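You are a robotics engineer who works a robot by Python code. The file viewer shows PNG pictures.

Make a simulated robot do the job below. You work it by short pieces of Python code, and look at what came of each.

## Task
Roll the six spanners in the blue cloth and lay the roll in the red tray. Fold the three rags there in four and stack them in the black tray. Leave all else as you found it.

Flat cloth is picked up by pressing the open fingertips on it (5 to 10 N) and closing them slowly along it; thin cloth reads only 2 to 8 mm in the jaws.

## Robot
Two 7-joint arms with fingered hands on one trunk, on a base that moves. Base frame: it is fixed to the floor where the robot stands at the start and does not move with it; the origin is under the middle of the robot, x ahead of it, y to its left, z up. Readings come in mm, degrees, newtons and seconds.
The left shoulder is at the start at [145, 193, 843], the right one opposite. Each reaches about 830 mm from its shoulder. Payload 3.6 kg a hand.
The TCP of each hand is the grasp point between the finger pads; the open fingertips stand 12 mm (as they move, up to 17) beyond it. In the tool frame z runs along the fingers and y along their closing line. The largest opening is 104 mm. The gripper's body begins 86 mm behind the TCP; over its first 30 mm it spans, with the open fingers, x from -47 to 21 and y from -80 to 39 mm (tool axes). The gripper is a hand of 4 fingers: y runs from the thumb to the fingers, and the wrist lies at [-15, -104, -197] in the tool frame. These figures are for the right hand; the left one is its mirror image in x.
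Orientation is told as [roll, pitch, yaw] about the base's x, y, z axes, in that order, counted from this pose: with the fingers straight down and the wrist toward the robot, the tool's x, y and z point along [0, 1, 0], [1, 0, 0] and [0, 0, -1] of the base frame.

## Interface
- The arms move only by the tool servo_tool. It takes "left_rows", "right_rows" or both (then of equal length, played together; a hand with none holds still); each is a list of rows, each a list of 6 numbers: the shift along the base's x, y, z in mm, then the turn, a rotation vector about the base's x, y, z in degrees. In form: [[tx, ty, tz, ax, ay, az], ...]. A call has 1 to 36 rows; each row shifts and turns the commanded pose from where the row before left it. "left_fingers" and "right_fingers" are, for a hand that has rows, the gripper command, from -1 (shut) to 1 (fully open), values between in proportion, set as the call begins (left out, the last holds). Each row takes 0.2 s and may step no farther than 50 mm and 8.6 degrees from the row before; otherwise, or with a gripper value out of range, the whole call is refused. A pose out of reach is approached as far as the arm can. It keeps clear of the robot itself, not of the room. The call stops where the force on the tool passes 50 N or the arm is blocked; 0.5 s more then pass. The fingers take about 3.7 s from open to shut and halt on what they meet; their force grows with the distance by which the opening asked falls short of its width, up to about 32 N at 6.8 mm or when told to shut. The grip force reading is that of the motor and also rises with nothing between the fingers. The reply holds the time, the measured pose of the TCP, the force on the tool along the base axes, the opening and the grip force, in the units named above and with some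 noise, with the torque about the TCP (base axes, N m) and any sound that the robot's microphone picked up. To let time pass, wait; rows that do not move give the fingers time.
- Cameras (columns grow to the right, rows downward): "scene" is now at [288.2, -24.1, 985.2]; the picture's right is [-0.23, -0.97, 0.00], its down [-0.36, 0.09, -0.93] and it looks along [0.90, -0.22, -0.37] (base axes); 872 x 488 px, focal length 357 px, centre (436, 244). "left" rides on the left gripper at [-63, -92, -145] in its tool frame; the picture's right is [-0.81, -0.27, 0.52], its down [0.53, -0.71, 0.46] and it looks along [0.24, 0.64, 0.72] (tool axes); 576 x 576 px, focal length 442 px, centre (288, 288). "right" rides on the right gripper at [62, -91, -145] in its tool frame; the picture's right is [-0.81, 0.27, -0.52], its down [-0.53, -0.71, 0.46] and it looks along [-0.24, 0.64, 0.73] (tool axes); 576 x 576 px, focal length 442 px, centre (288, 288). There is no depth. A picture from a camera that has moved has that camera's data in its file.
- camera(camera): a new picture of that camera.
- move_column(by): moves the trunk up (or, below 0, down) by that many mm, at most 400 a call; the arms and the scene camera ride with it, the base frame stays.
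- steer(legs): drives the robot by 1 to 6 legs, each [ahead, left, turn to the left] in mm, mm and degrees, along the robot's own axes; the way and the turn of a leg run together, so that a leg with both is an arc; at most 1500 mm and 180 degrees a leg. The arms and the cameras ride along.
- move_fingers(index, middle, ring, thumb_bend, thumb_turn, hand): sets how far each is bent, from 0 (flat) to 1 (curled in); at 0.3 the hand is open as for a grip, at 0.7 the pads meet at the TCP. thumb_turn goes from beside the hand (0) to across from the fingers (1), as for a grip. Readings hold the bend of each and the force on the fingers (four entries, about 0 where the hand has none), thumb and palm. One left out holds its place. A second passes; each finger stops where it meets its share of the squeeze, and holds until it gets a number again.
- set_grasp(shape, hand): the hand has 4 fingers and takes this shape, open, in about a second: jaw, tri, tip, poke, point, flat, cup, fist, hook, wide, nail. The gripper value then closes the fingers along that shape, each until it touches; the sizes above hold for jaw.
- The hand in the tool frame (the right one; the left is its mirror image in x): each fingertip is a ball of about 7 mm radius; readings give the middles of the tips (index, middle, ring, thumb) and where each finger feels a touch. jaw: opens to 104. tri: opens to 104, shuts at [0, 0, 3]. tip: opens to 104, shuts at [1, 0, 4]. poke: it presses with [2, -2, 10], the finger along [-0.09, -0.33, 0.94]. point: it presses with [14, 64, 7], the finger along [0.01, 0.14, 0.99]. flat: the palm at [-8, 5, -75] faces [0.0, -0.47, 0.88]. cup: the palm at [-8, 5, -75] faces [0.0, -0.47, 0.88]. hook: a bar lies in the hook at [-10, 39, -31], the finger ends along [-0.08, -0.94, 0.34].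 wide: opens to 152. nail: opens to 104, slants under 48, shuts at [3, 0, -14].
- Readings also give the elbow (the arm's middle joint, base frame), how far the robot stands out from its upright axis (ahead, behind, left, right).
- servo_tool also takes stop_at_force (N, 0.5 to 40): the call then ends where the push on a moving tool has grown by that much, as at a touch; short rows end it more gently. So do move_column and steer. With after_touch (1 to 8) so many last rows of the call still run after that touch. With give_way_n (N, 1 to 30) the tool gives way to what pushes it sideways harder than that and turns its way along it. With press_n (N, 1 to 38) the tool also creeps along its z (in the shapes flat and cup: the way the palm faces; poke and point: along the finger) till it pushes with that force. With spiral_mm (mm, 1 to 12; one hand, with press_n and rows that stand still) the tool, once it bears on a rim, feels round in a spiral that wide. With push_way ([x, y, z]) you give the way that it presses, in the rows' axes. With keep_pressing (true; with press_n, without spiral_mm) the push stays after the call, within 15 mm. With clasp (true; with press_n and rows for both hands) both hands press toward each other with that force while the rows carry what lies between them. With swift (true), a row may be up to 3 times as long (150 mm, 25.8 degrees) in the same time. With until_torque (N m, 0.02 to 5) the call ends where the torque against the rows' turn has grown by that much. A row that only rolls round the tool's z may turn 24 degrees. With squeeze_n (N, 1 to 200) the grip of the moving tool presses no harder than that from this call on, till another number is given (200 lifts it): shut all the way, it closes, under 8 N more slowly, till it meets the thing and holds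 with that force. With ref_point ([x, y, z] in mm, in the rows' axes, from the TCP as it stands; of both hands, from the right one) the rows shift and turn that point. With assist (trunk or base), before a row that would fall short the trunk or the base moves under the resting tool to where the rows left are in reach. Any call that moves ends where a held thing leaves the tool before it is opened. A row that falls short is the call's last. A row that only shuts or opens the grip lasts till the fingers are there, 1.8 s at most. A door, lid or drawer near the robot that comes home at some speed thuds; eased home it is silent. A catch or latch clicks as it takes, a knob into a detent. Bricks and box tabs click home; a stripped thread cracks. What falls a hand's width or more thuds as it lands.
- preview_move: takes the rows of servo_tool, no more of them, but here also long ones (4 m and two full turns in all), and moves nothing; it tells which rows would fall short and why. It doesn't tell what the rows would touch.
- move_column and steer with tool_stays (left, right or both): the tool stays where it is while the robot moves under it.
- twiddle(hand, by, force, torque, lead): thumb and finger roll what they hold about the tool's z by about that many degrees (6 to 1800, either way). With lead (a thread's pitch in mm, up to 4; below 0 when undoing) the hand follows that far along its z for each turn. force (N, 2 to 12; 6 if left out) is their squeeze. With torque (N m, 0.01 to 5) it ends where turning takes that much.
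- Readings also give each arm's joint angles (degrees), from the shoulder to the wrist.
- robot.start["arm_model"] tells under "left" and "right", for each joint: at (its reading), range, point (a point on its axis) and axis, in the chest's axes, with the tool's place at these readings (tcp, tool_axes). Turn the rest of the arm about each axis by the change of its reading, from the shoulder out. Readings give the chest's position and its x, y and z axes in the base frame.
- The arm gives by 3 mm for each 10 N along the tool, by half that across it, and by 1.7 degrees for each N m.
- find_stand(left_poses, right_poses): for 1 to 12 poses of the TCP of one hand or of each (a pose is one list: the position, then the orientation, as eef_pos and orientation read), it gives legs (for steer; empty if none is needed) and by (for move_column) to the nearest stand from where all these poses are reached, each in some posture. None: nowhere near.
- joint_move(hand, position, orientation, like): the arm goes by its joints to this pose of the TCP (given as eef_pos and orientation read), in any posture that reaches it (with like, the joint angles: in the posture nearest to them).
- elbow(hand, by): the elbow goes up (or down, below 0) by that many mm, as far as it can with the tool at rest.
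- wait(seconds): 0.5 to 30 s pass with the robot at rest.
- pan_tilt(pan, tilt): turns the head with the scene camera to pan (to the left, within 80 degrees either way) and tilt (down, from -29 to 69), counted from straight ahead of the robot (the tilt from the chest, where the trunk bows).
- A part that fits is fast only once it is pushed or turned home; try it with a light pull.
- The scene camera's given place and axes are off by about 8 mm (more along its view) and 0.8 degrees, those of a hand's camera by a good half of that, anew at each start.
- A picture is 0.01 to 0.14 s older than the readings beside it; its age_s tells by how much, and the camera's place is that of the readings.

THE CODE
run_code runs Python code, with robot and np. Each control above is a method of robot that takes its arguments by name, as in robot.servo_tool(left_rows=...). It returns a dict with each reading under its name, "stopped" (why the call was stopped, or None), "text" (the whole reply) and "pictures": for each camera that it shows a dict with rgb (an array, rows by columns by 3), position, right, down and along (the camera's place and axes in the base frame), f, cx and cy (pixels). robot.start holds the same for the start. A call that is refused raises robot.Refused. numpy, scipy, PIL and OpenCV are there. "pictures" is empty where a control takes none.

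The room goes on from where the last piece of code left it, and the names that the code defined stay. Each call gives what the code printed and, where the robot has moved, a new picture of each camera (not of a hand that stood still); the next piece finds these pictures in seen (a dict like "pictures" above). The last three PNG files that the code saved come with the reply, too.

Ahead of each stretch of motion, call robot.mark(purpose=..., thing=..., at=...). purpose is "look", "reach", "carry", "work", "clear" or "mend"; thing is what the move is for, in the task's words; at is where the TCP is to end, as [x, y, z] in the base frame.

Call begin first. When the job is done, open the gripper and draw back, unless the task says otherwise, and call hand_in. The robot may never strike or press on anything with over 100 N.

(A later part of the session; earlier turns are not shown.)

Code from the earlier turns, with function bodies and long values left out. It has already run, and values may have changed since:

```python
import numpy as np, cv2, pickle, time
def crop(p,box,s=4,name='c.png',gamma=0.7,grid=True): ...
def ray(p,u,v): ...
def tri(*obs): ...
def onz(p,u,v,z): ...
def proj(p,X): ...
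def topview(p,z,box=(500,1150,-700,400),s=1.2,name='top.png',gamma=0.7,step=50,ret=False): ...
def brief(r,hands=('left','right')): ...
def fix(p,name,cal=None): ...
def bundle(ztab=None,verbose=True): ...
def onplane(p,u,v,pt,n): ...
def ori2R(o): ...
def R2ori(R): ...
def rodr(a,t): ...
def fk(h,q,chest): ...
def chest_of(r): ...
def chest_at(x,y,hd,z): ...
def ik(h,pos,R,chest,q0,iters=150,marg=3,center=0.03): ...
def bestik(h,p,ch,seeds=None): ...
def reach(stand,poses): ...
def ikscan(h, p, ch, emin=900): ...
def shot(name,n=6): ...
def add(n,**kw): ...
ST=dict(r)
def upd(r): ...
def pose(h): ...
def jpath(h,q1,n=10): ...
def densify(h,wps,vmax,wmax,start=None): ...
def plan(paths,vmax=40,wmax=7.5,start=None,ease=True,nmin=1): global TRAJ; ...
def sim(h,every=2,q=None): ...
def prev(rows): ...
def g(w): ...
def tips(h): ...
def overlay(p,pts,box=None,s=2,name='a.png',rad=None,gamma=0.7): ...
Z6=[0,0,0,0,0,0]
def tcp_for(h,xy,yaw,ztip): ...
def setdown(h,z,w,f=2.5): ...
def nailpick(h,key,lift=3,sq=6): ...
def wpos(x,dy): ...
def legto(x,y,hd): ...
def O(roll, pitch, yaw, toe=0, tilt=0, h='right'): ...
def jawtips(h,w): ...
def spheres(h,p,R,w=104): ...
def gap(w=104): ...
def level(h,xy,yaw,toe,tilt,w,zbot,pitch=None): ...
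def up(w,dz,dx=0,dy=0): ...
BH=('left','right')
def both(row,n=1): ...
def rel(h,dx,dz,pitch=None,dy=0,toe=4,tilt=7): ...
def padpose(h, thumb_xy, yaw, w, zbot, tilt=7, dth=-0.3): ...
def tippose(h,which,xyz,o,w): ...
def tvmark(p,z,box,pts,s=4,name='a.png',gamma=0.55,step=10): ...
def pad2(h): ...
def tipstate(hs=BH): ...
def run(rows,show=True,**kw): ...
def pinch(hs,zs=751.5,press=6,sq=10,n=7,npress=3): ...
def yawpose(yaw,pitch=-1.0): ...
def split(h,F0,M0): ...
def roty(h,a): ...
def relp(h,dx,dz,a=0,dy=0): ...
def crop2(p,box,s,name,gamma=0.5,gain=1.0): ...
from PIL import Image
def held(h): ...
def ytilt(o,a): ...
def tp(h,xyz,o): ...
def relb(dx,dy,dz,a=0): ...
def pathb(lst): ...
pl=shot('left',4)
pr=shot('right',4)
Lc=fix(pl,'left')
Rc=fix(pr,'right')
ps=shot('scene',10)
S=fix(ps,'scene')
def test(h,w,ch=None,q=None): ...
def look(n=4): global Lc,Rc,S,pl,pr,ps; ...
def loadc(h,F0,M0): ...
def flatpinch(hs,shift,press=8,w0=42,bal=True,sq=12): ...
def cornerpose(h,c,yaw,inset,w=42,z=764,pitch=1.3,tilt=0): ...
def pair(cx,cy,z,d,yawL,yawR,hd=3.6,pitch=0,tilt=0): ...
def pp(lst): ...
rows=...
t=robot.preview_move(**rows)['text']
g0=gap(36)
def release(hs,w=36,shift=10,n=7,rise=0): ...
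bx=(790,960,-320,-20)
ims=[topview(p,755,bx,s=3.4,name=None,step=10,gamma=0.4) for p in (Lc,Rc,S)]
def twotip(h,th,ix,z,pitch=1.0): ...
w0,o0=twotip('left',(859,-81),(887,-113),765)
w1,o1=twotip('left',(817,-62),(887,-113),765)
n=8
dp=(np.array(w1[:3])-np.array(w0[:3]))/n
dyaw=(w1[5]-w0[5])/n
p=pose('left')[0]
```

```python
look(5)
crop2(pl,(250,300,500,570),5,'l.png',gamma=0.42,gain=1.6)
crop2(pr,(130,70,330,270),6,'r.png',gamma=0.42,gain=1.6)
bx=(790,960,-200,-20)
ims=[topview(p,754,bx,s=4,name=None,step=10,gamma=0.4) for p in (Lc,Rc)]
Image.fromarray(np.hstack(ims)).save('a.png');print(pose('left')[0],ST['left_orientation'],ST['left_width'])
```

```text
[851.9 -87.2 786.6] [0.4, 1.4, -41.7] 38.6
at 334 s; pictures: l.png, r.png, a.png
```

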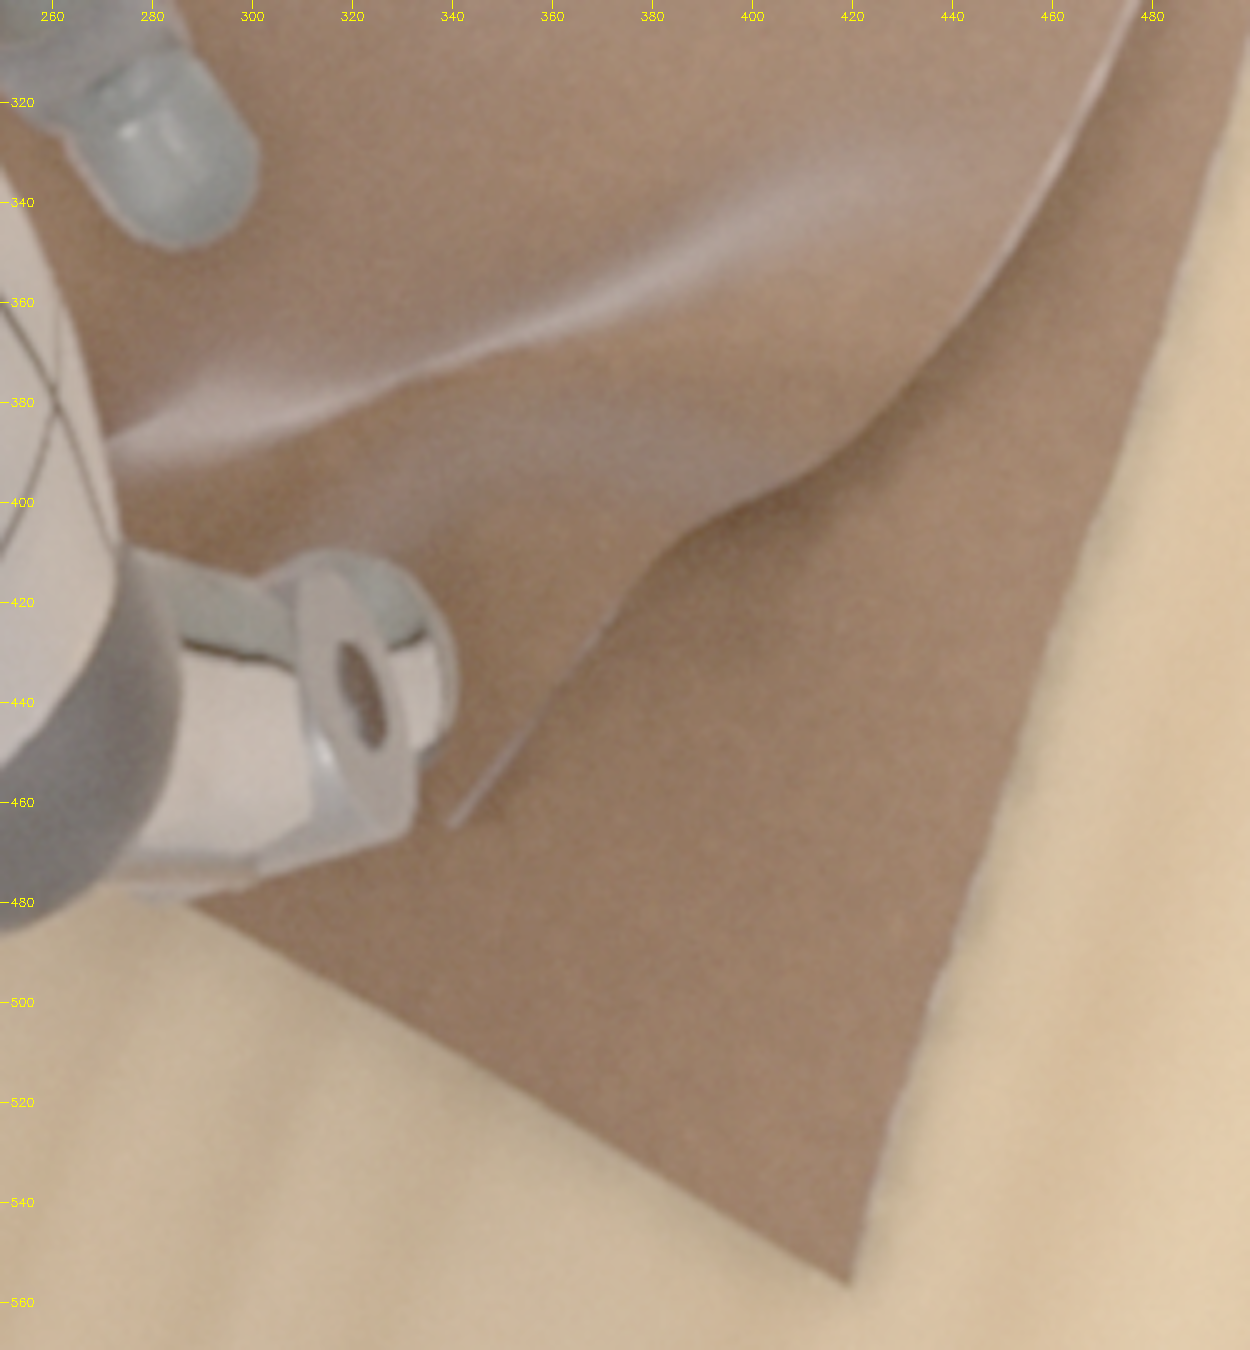

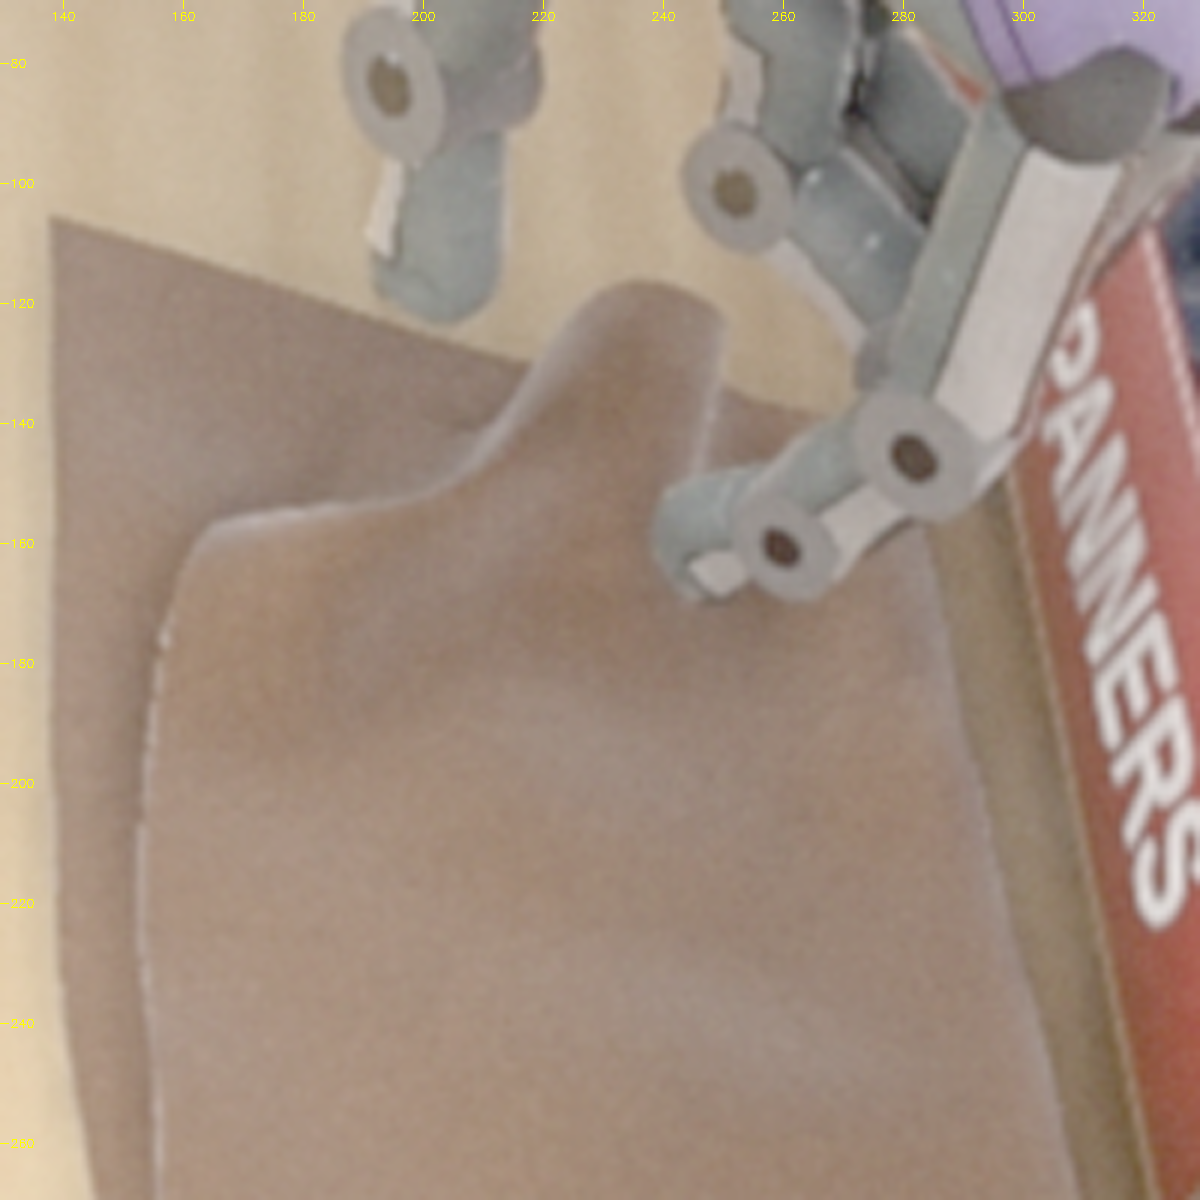

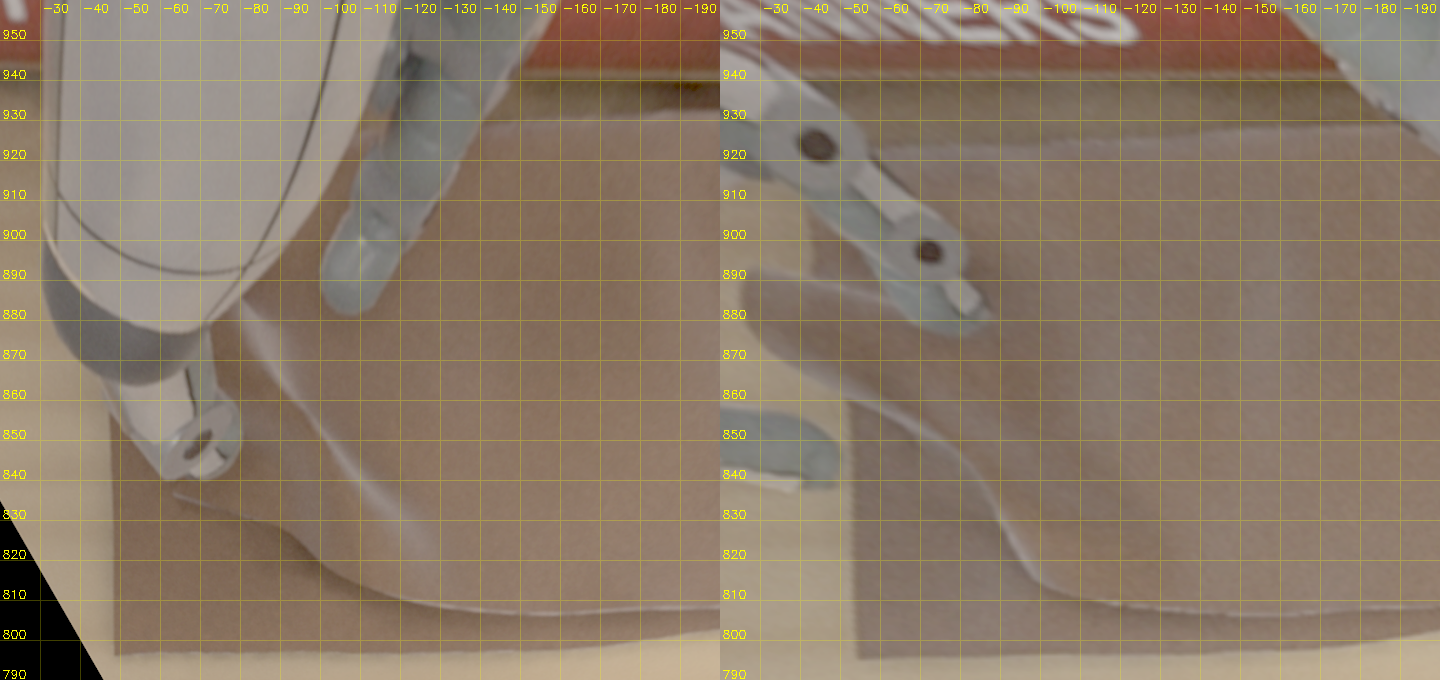

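```python
w0,o0=twotip('left',(843,-72),(892,-112),763.5,-0.4);w1,o1=twotip('left',(809,-59),(892,-112),763.5,-0.4)
robot.mark(purpose='mend',thing='the bunched corner of the brown rag',at=[float(v) for v in w0[:3]])
run(plan({'left':[up(w0,12),w0]},vmax=12),left_fingers=g(o0),show=False)
Z=(np.array(ST['left_wrist_force']),np.array(ST['left_moment']))
run({'left_rows':[Z6]*3},press_n=6,show=False);tipstate(['left']);print(loadc('left',*Z)[:2])
n=7;dp=(np.array(w1[:3])-np.array(w0[:3]))/n;dyaw=(w1[5]-w0[5])/n
run({'left_rows':[[dp[0],dp[1],0,0,0,dyaw]]*n},press_n=6,left_fingers=g(o1),show=False);tipstate(['left']);print(tips('left').round(0),loadc('left',*Z)[:2])
robot.mark(purpose='reach',thing='the left end of the half-folded brown rag',at=[864,-88,812])
p=pose('left')[0]
run(plan({'left':[[p[0],p[1],p[2]+24]+w1[3:]]},vmax=14),show=False)
run(plan({'left':[[862,-86,812]+yawpose(-86,0)]},vmax=22),left_fingers=g(42),show=False);print(pose('left')[0],ST['left_orientation'])
```

```text
left w 48.1 gf 0.1 d 64.1 [ 0.5 31.   4.5] [  0.1 -33.1   3.7] z [758.7 759.3] F [-1.0, 0.5, 8.4]
(-19.12149660661309, np.float64(8.5))
   left w 53.5 gf 1.9 d 66.7 [ 0.  34.9  4.2] [  1.9 -31.8   3.2] z [759.3 759.7] F [0.6, 0.8, 6.1]
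[[ 882. -105.  759.]
 [ 853.  -77.  819.]
 [ 860.  -62.  826.]
 [ 826.  -67.  760.]] (-19.54859298382472, np.float64(6.199999999999999))
[861.9 -87.  811.8] [0.1, 0.0, -86.2]
at 341 s; pictures: scene, left
```

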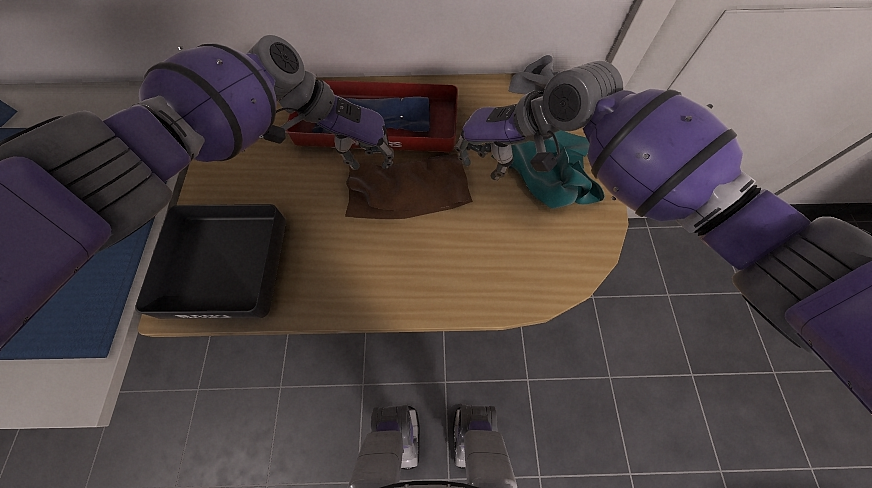

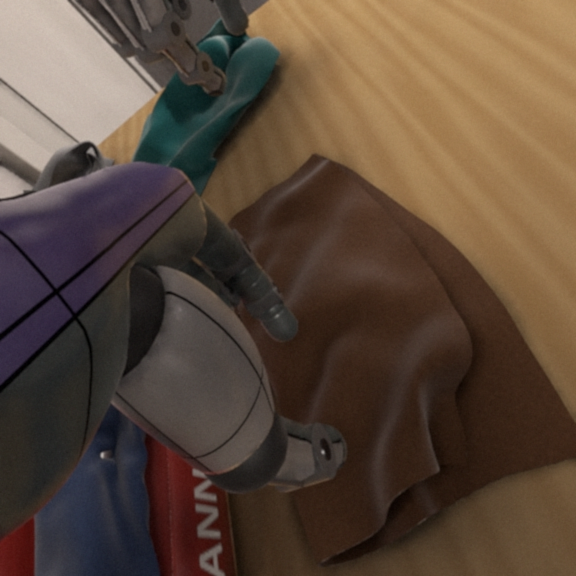

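```python
look(5)
crop2(pl,(230,140,576,576),3,'l.png',gamma=0.42,gain=1.6)
crop2(pr,(90,60,340,460),3.2,'r.png',gamma=0.42,gain=1.6)
bx=(770,960,-310,-10)
ims=[topview(p,754,bx,s=3,name=None,step=10,gamma=0.4) for p in (Lc,Rc,S)]
Image.fromarray(np.vstack(ims)).save('a.png')
```

```text
at 341 s; pictures: l.png, r.png, a.png
```

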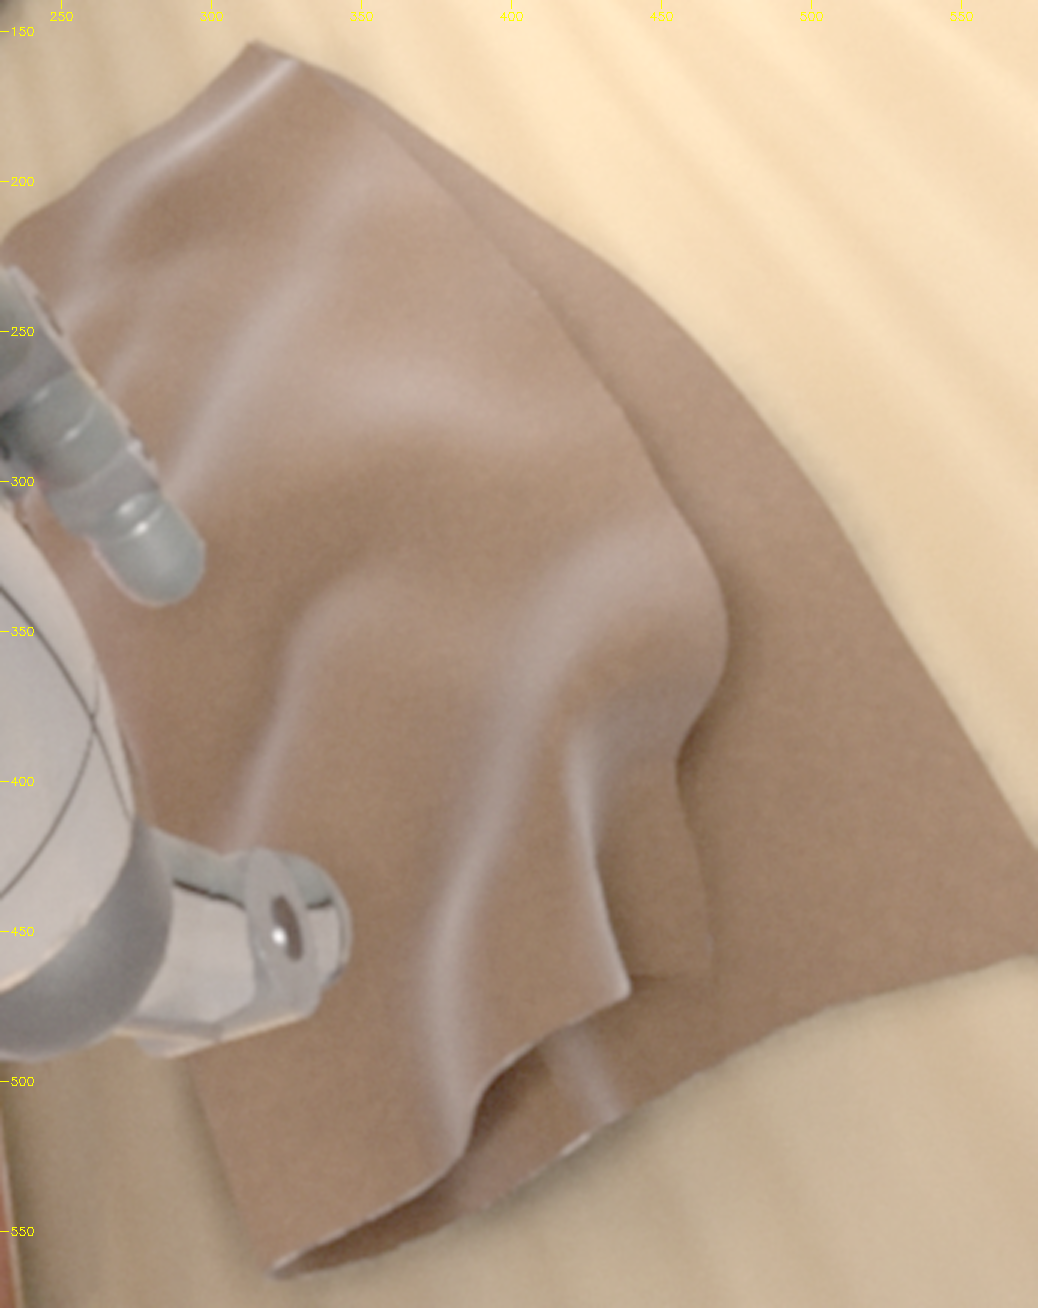

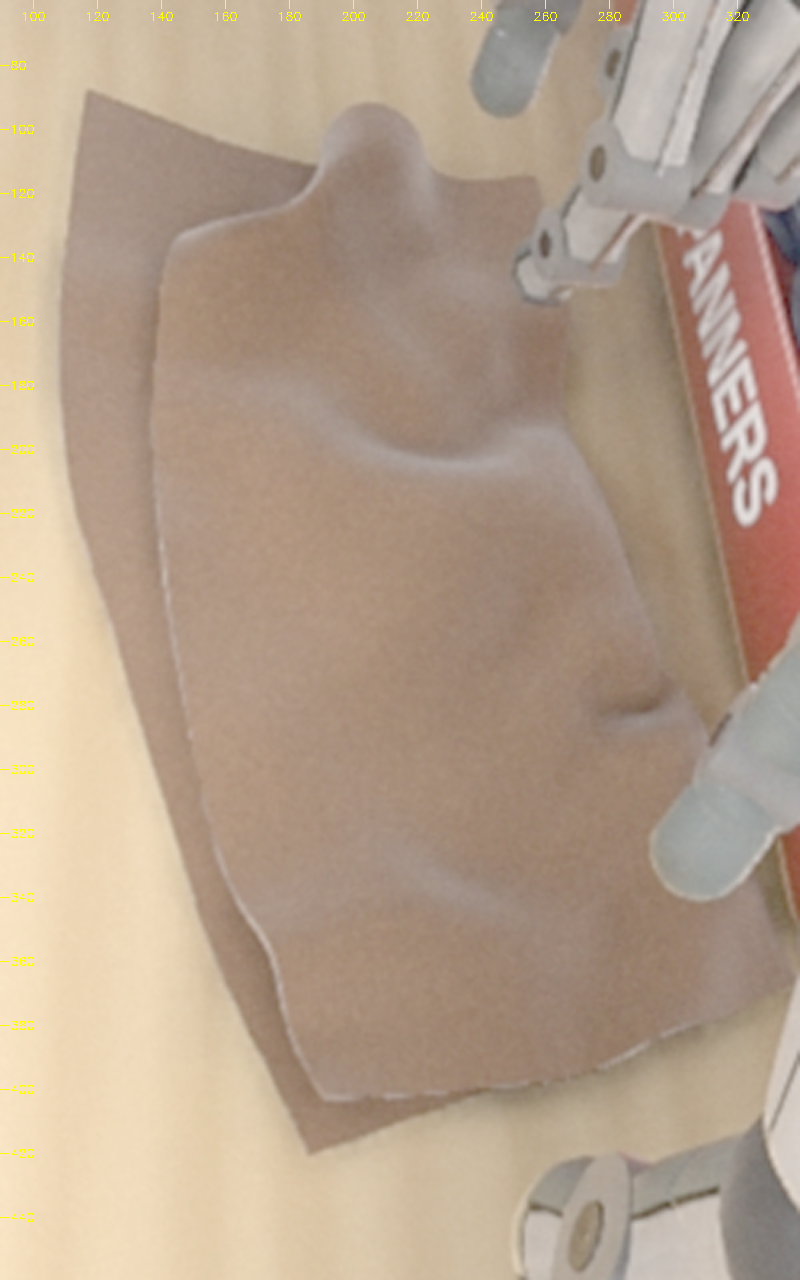

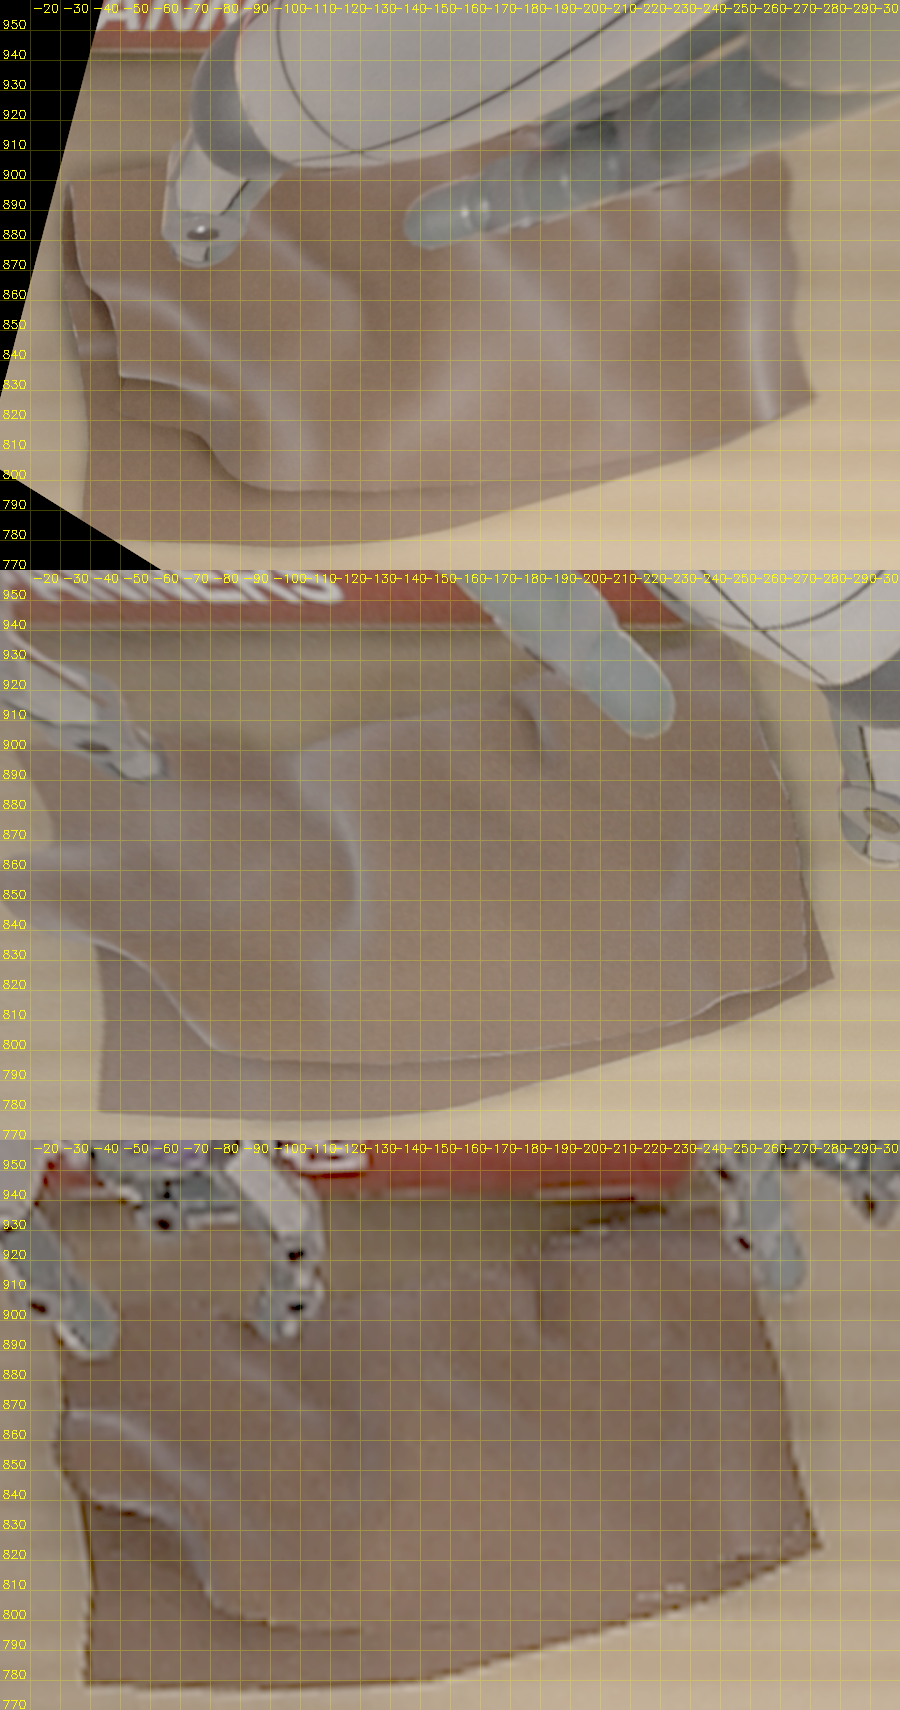

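```python
print(onz(Rc,186,420,752).round(0),onz(Rc,336,368,757).round(0),onz(Rc,260,398,754).round(0))
def flatpinch(hs,shift,press=8,w0=42,bal=True,sq=12,thr=20):
    Z={h:(np.array(ST[h+'_wrist_force']),np.array(ST[h+'_moment'])) for h in hs}
    run({h+'_rows':[Z6]*3 for h in hs},press_n=press,show=False)
    c={h:loadc(h,*Z[h]) for h in hs};print('   load',{h:(round(v[0]),round(float(v[1]),1)) for h,v in c.items()})
    if bal and any(abs(v[0])>thr or v[1]<press-3 for v in c.values()):
        run({h+'_rows':[[0,0,0]+list(c[h][2]*(np.clip(c[h][0]/30,-1.0,1.0) if abs(c[h][0])>13 and c[h][1]>3 else 0)),Z6] for h in hs},press_n=press,show=False)
        c={h:loadc(h,*Z[h]) for h in hs};print('   load',{h:(round(v[0]),round(float(v[1]),1)) for h,v in c.items()})
    tipstate(hs)
    n=int(np.ceil((w0-10)/28/0.2))+1
    rows={}
    for h in hs:
        y=pose(h)[1][:,1].copy();y[2]=0;y/=np.linalg.norm(y);s=shift[h] if isinstance(shift,dict) else shift
        rows[h+'_rows']=[list(y*s/n)+[0,0,0]]*n
    run(rows,press_n=press,squeeze_n=25,show=False,**{h+'_fingers':g(10) for h in hs});tipstate(hs)
    run({h+'_rows':[Z6]*2 for h in hs},press_n=max(3,press-3),squeeze_n=sq,show=False,**{h+'_fingers':-1 for h in hs});tipstate(hs)
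wB=cornerpose('right',(880,-268),102,11,w=42,z=765,pitch=0.6)
pL=pose('left')[0]
rows=plan({'right':[up(wB,32,0,-3),wB],'left':[[830,-10,850]+yawpose(-86,0),[790,25,860]+yawpose(-86,0)]},vmax=24)
t=robot.preview_move(**rows)['text'];print(t[:100]);g0=gap(44)
if 'every row' in t and g0>10:
    robot.mark(purpose='reach',thing='the right end of the half-folded brown rag',at=[float(v) for v in wB[:3]])
    run(rows,right_fingers=g(42),show=False)
    flatpinch(['right'],12,sq=10)
    robot.mark(purpose='work',thing='the brown rag (second fold)',at=[770,-275,985])
    p=pose('right')[0]
    run(plan({'right':[[p[0]-6,p[1]-4,p[2]+32]+yawpose(100,0)]},vmax=16),show=False);tipstate(['right'])
    if held('right'):
        run(plan({'right':[[825,-255,890]+yawpose(96,0),[770,-280,985]+yawpose(93.6,0)]},vmax=30));tipstate(['right'])
```

```text
[ 825. -287.  752.] [ 933. -255.  757.] [ 871. -276.  754.]
right hand would fall short: row 6, 7, 8 (row 6: the arm is stretched; short by 4.0 mm and 1.0 degre
min gap between hands 102 mm at row 2, end 167
at 341 s; pictures: scene
```

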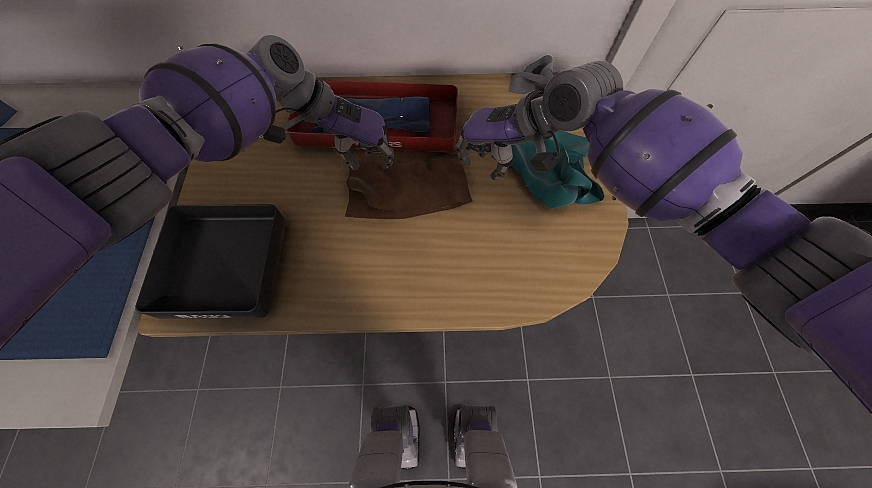

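```python
TL=-15
wB=cornerpose('right',(877,-273),102,12,w=42,z=765,pitch=0.6,tilt=TL)
oR=lambda yw,pt=0: O(0,pt,yw,0,TL,'right')
rows=plan({'right':[up(wB,32,0,-3),wB],'left':[[830,-10,850]+yawpose(-86,0),[790,25,860]+yawpose(-86,0)]},vmax=24)
t=robot.preview_move(**rows)['text'];print(t[:100]);g0=gap(44)
if 'every row' in t and g0>10:
    robot.mark(purpose='reach',thing='the right end of the half-folded brown rag',at=[float(v) for v in wB[:3]])
    run(rows,right_fingers=g(42),show=False)
    flatpinch(['right'],12,sq=10)
    robot.mark(purpose='work',thing='the brown rag (second fold)',at=[770,-280,985])
    p=pose('right')[0]
    run(plan({'right':[[p[0]-6,p[1]-4,p[2]+32]+oR(100)]},vmax=16),show=False);tipstate(['right'])
    if held('right'):
        run(plan({'right':[[825,-255,890]+oR(96),[770,-280,985]+oR(93.6)]},vmax=30));tipstate(['right'])
```

```text
every row is in reach
left fingertips at the last pose, as now bent (base frame): [[793.0, -2.0, 857
min gap between hands 104 mm at row 3, end 170
   load {'right': (-8, 9.8)}
   right w 42.4 gf 0.0 d 57.3 [-0.7 27.8  4.4] [ -0.5 -29.5   3. ] z [758.2 759.9] F [-2.5, -0.6, 9.2]
   right w 9.9 gf 4.2 d 16.0 [2.2 6.  1.7] [-1.  -9.7  1.2] z [758.9 760.4] F [0.2, -1.7, 9.8]
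   right w 7.1 gf 9.7 d 16.4 [2.1 5.8 2.9] [ -1.5 -10.2   1.7] z [758.5 760.7] F [0.9, -1.2, 6.0]
   right w 2.9 gf 4.8 d 17.0 [1.6 6.4 3.9] [ -0.5 -10.4   2.8] z [786.7 788.3] F [0.4, -0.3, -1.0]
at 348 s; pictures: scene, right, left
```

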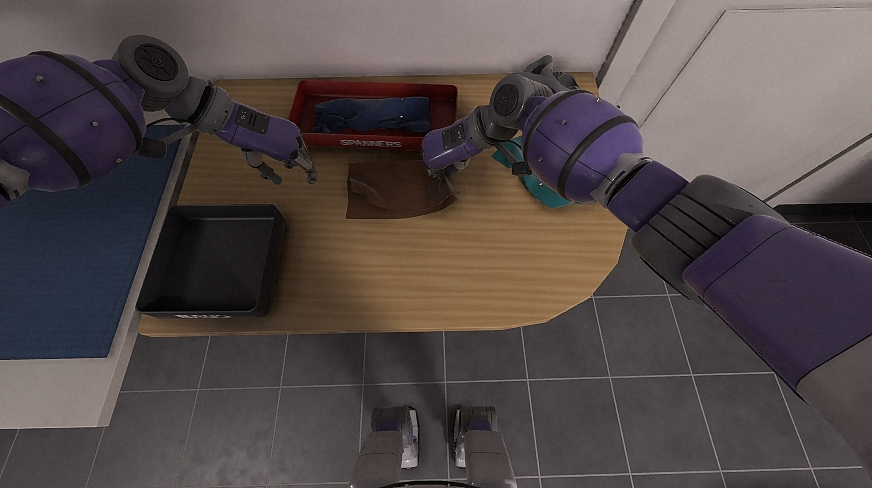

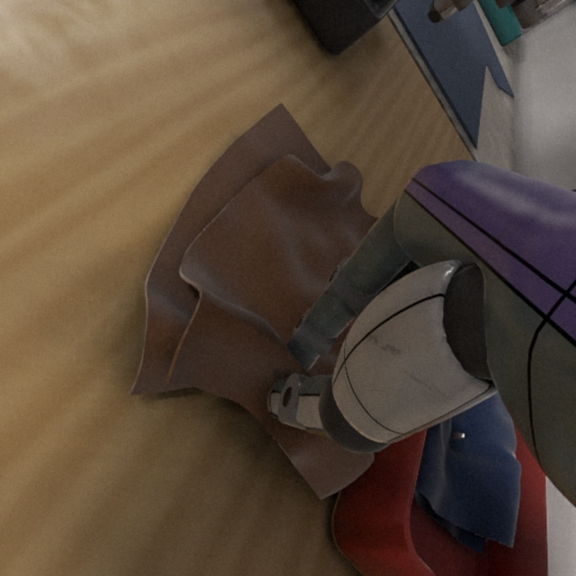

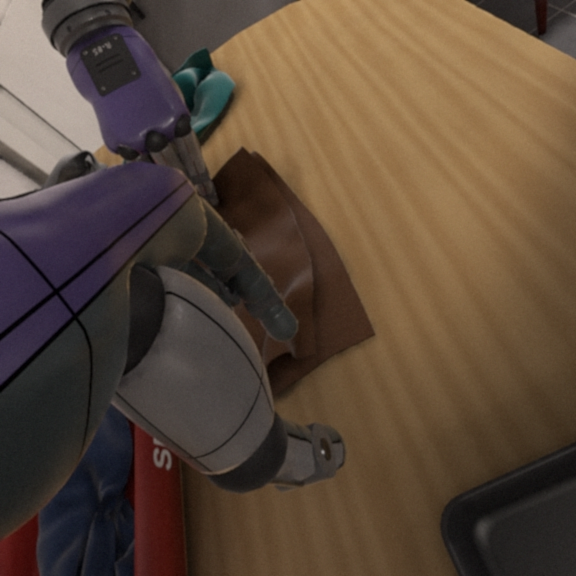

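```python
r=upd(robot.camera(camera='right'));print(r['text'][:900])
look(3)
crop2(pr,(110,90,400,510),3,'r.png',gamma=0.42,gain=1.5)
crop2(ps,(335,130,490,230),8,'s.png',gamma=0.42,gain=1.6)
crop2(pl,(180,120,390,420),4,'l.png',gamma=0.42,gain=1.6)
print(tri((Rc,131,394),(Lc,242,147)))
```

```text
taken
(array([ 818.8, -273.2,  779.5]), [0.0, 0.0])
at 348 s; pictures: r.png, s.png, l.png
```

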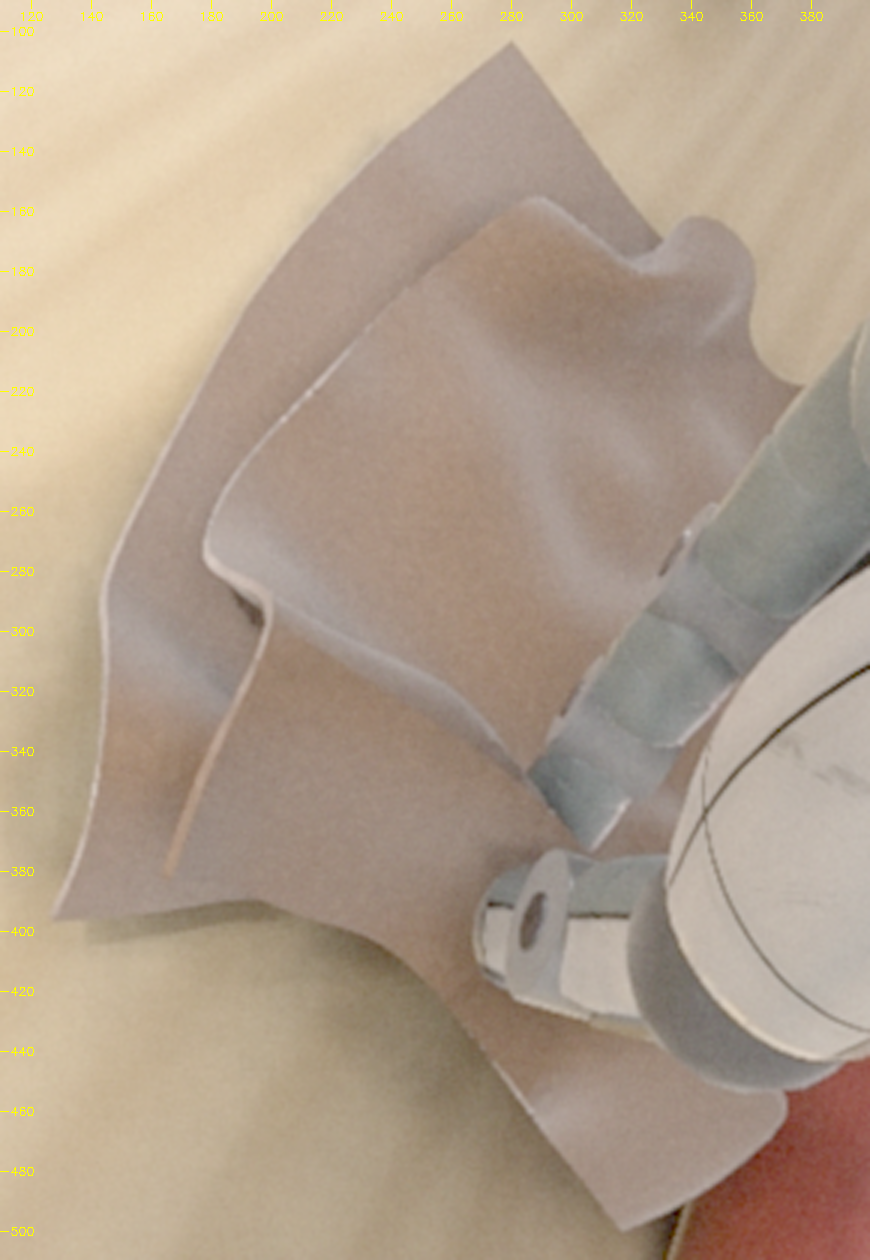

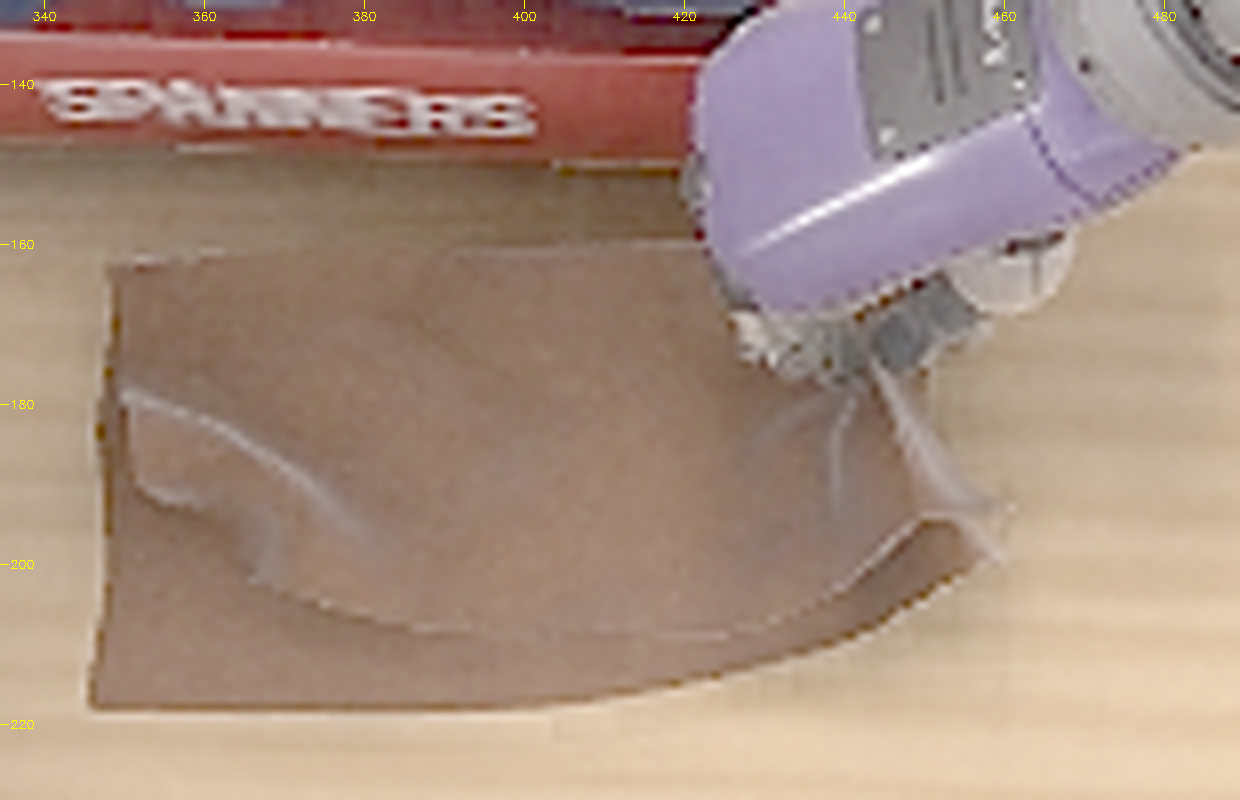

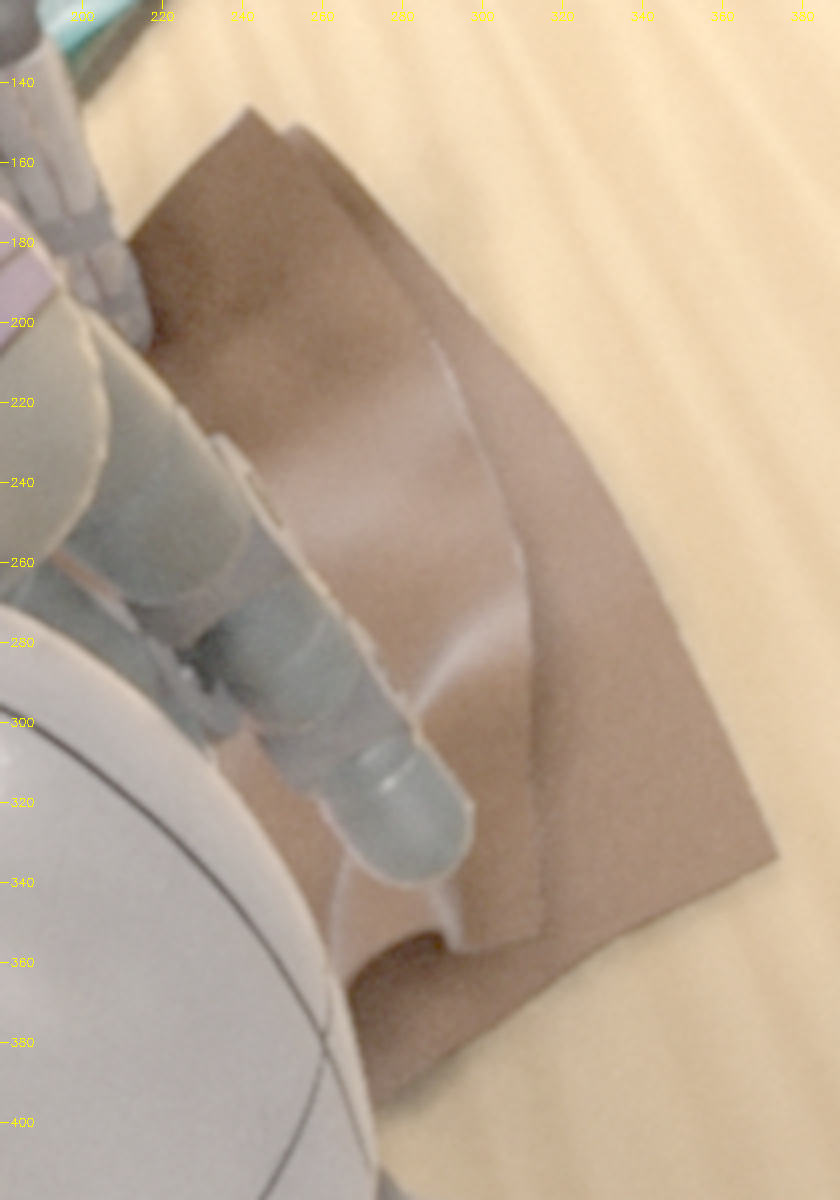

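```python
def held(h):
    t=np.array(ST[h+'_fingertips']);d=np.linalg.norm(t[0]-t[3]);return d>12.5 or (d>11.8 and ST[h+'_grasp_force']>7)
robot.mark(purpose='work',thing='the brown rag (second fold)',at=[770,-290,980])
run(plan({'right':[[825,-255,890]+oR(96),[770,-290,980]+oR(93.6)]},vmax=28),right_fingers=-1,squeeze_n=10);tipstate(['right'])
```

```text
stopped: None clock 350.4
  right pos [769.3, -290.4, 979.8] ori [-14.8, 0.1, 93.4] F [0.2, 0.1, -0.9] w 2.1 gf 4.8 ff [0.1, 0.0, 0.0, 0.0, 0.0, 0.0] q [49.2, 43.9, -45.2, 115.5, 70.7, -68.5, -43.5]
   right w 2.1 gf 4.8 d 14.8 [1.6 6.4 3.9] [-1.2 -8.1  3.1] z [975.6 977.1] F [0.2, 0.1, -0.9]
at 351 s; pictures: scene, right
```

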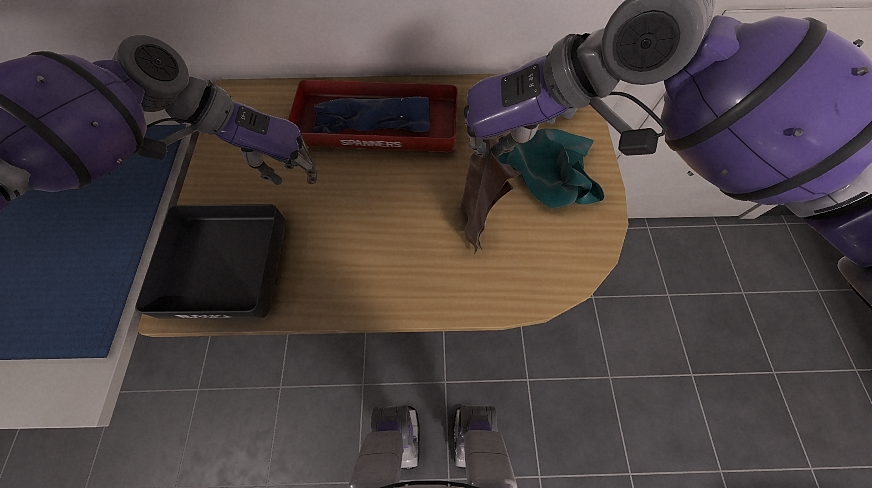

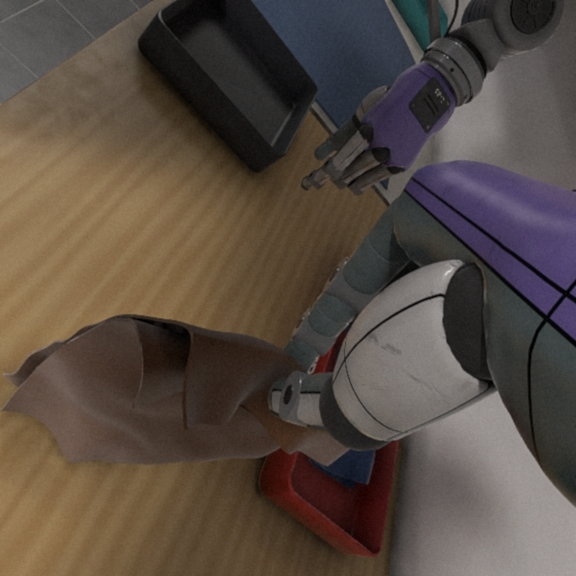

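```python
look(3)
crop2(pr,(0,290,380,490),4,'r.png',gamma=0.42,gain=1.5)
crop2(ps,(440,120,540,265),9,'s.png',gamma=0.42,gain=1.6)
crop2(pl,(0,0,576,400),2.4,'l.png',gamma=0.5,gain=1.3)
```

```text
at 355 s; pictures: r.png, s.png, l.png
```

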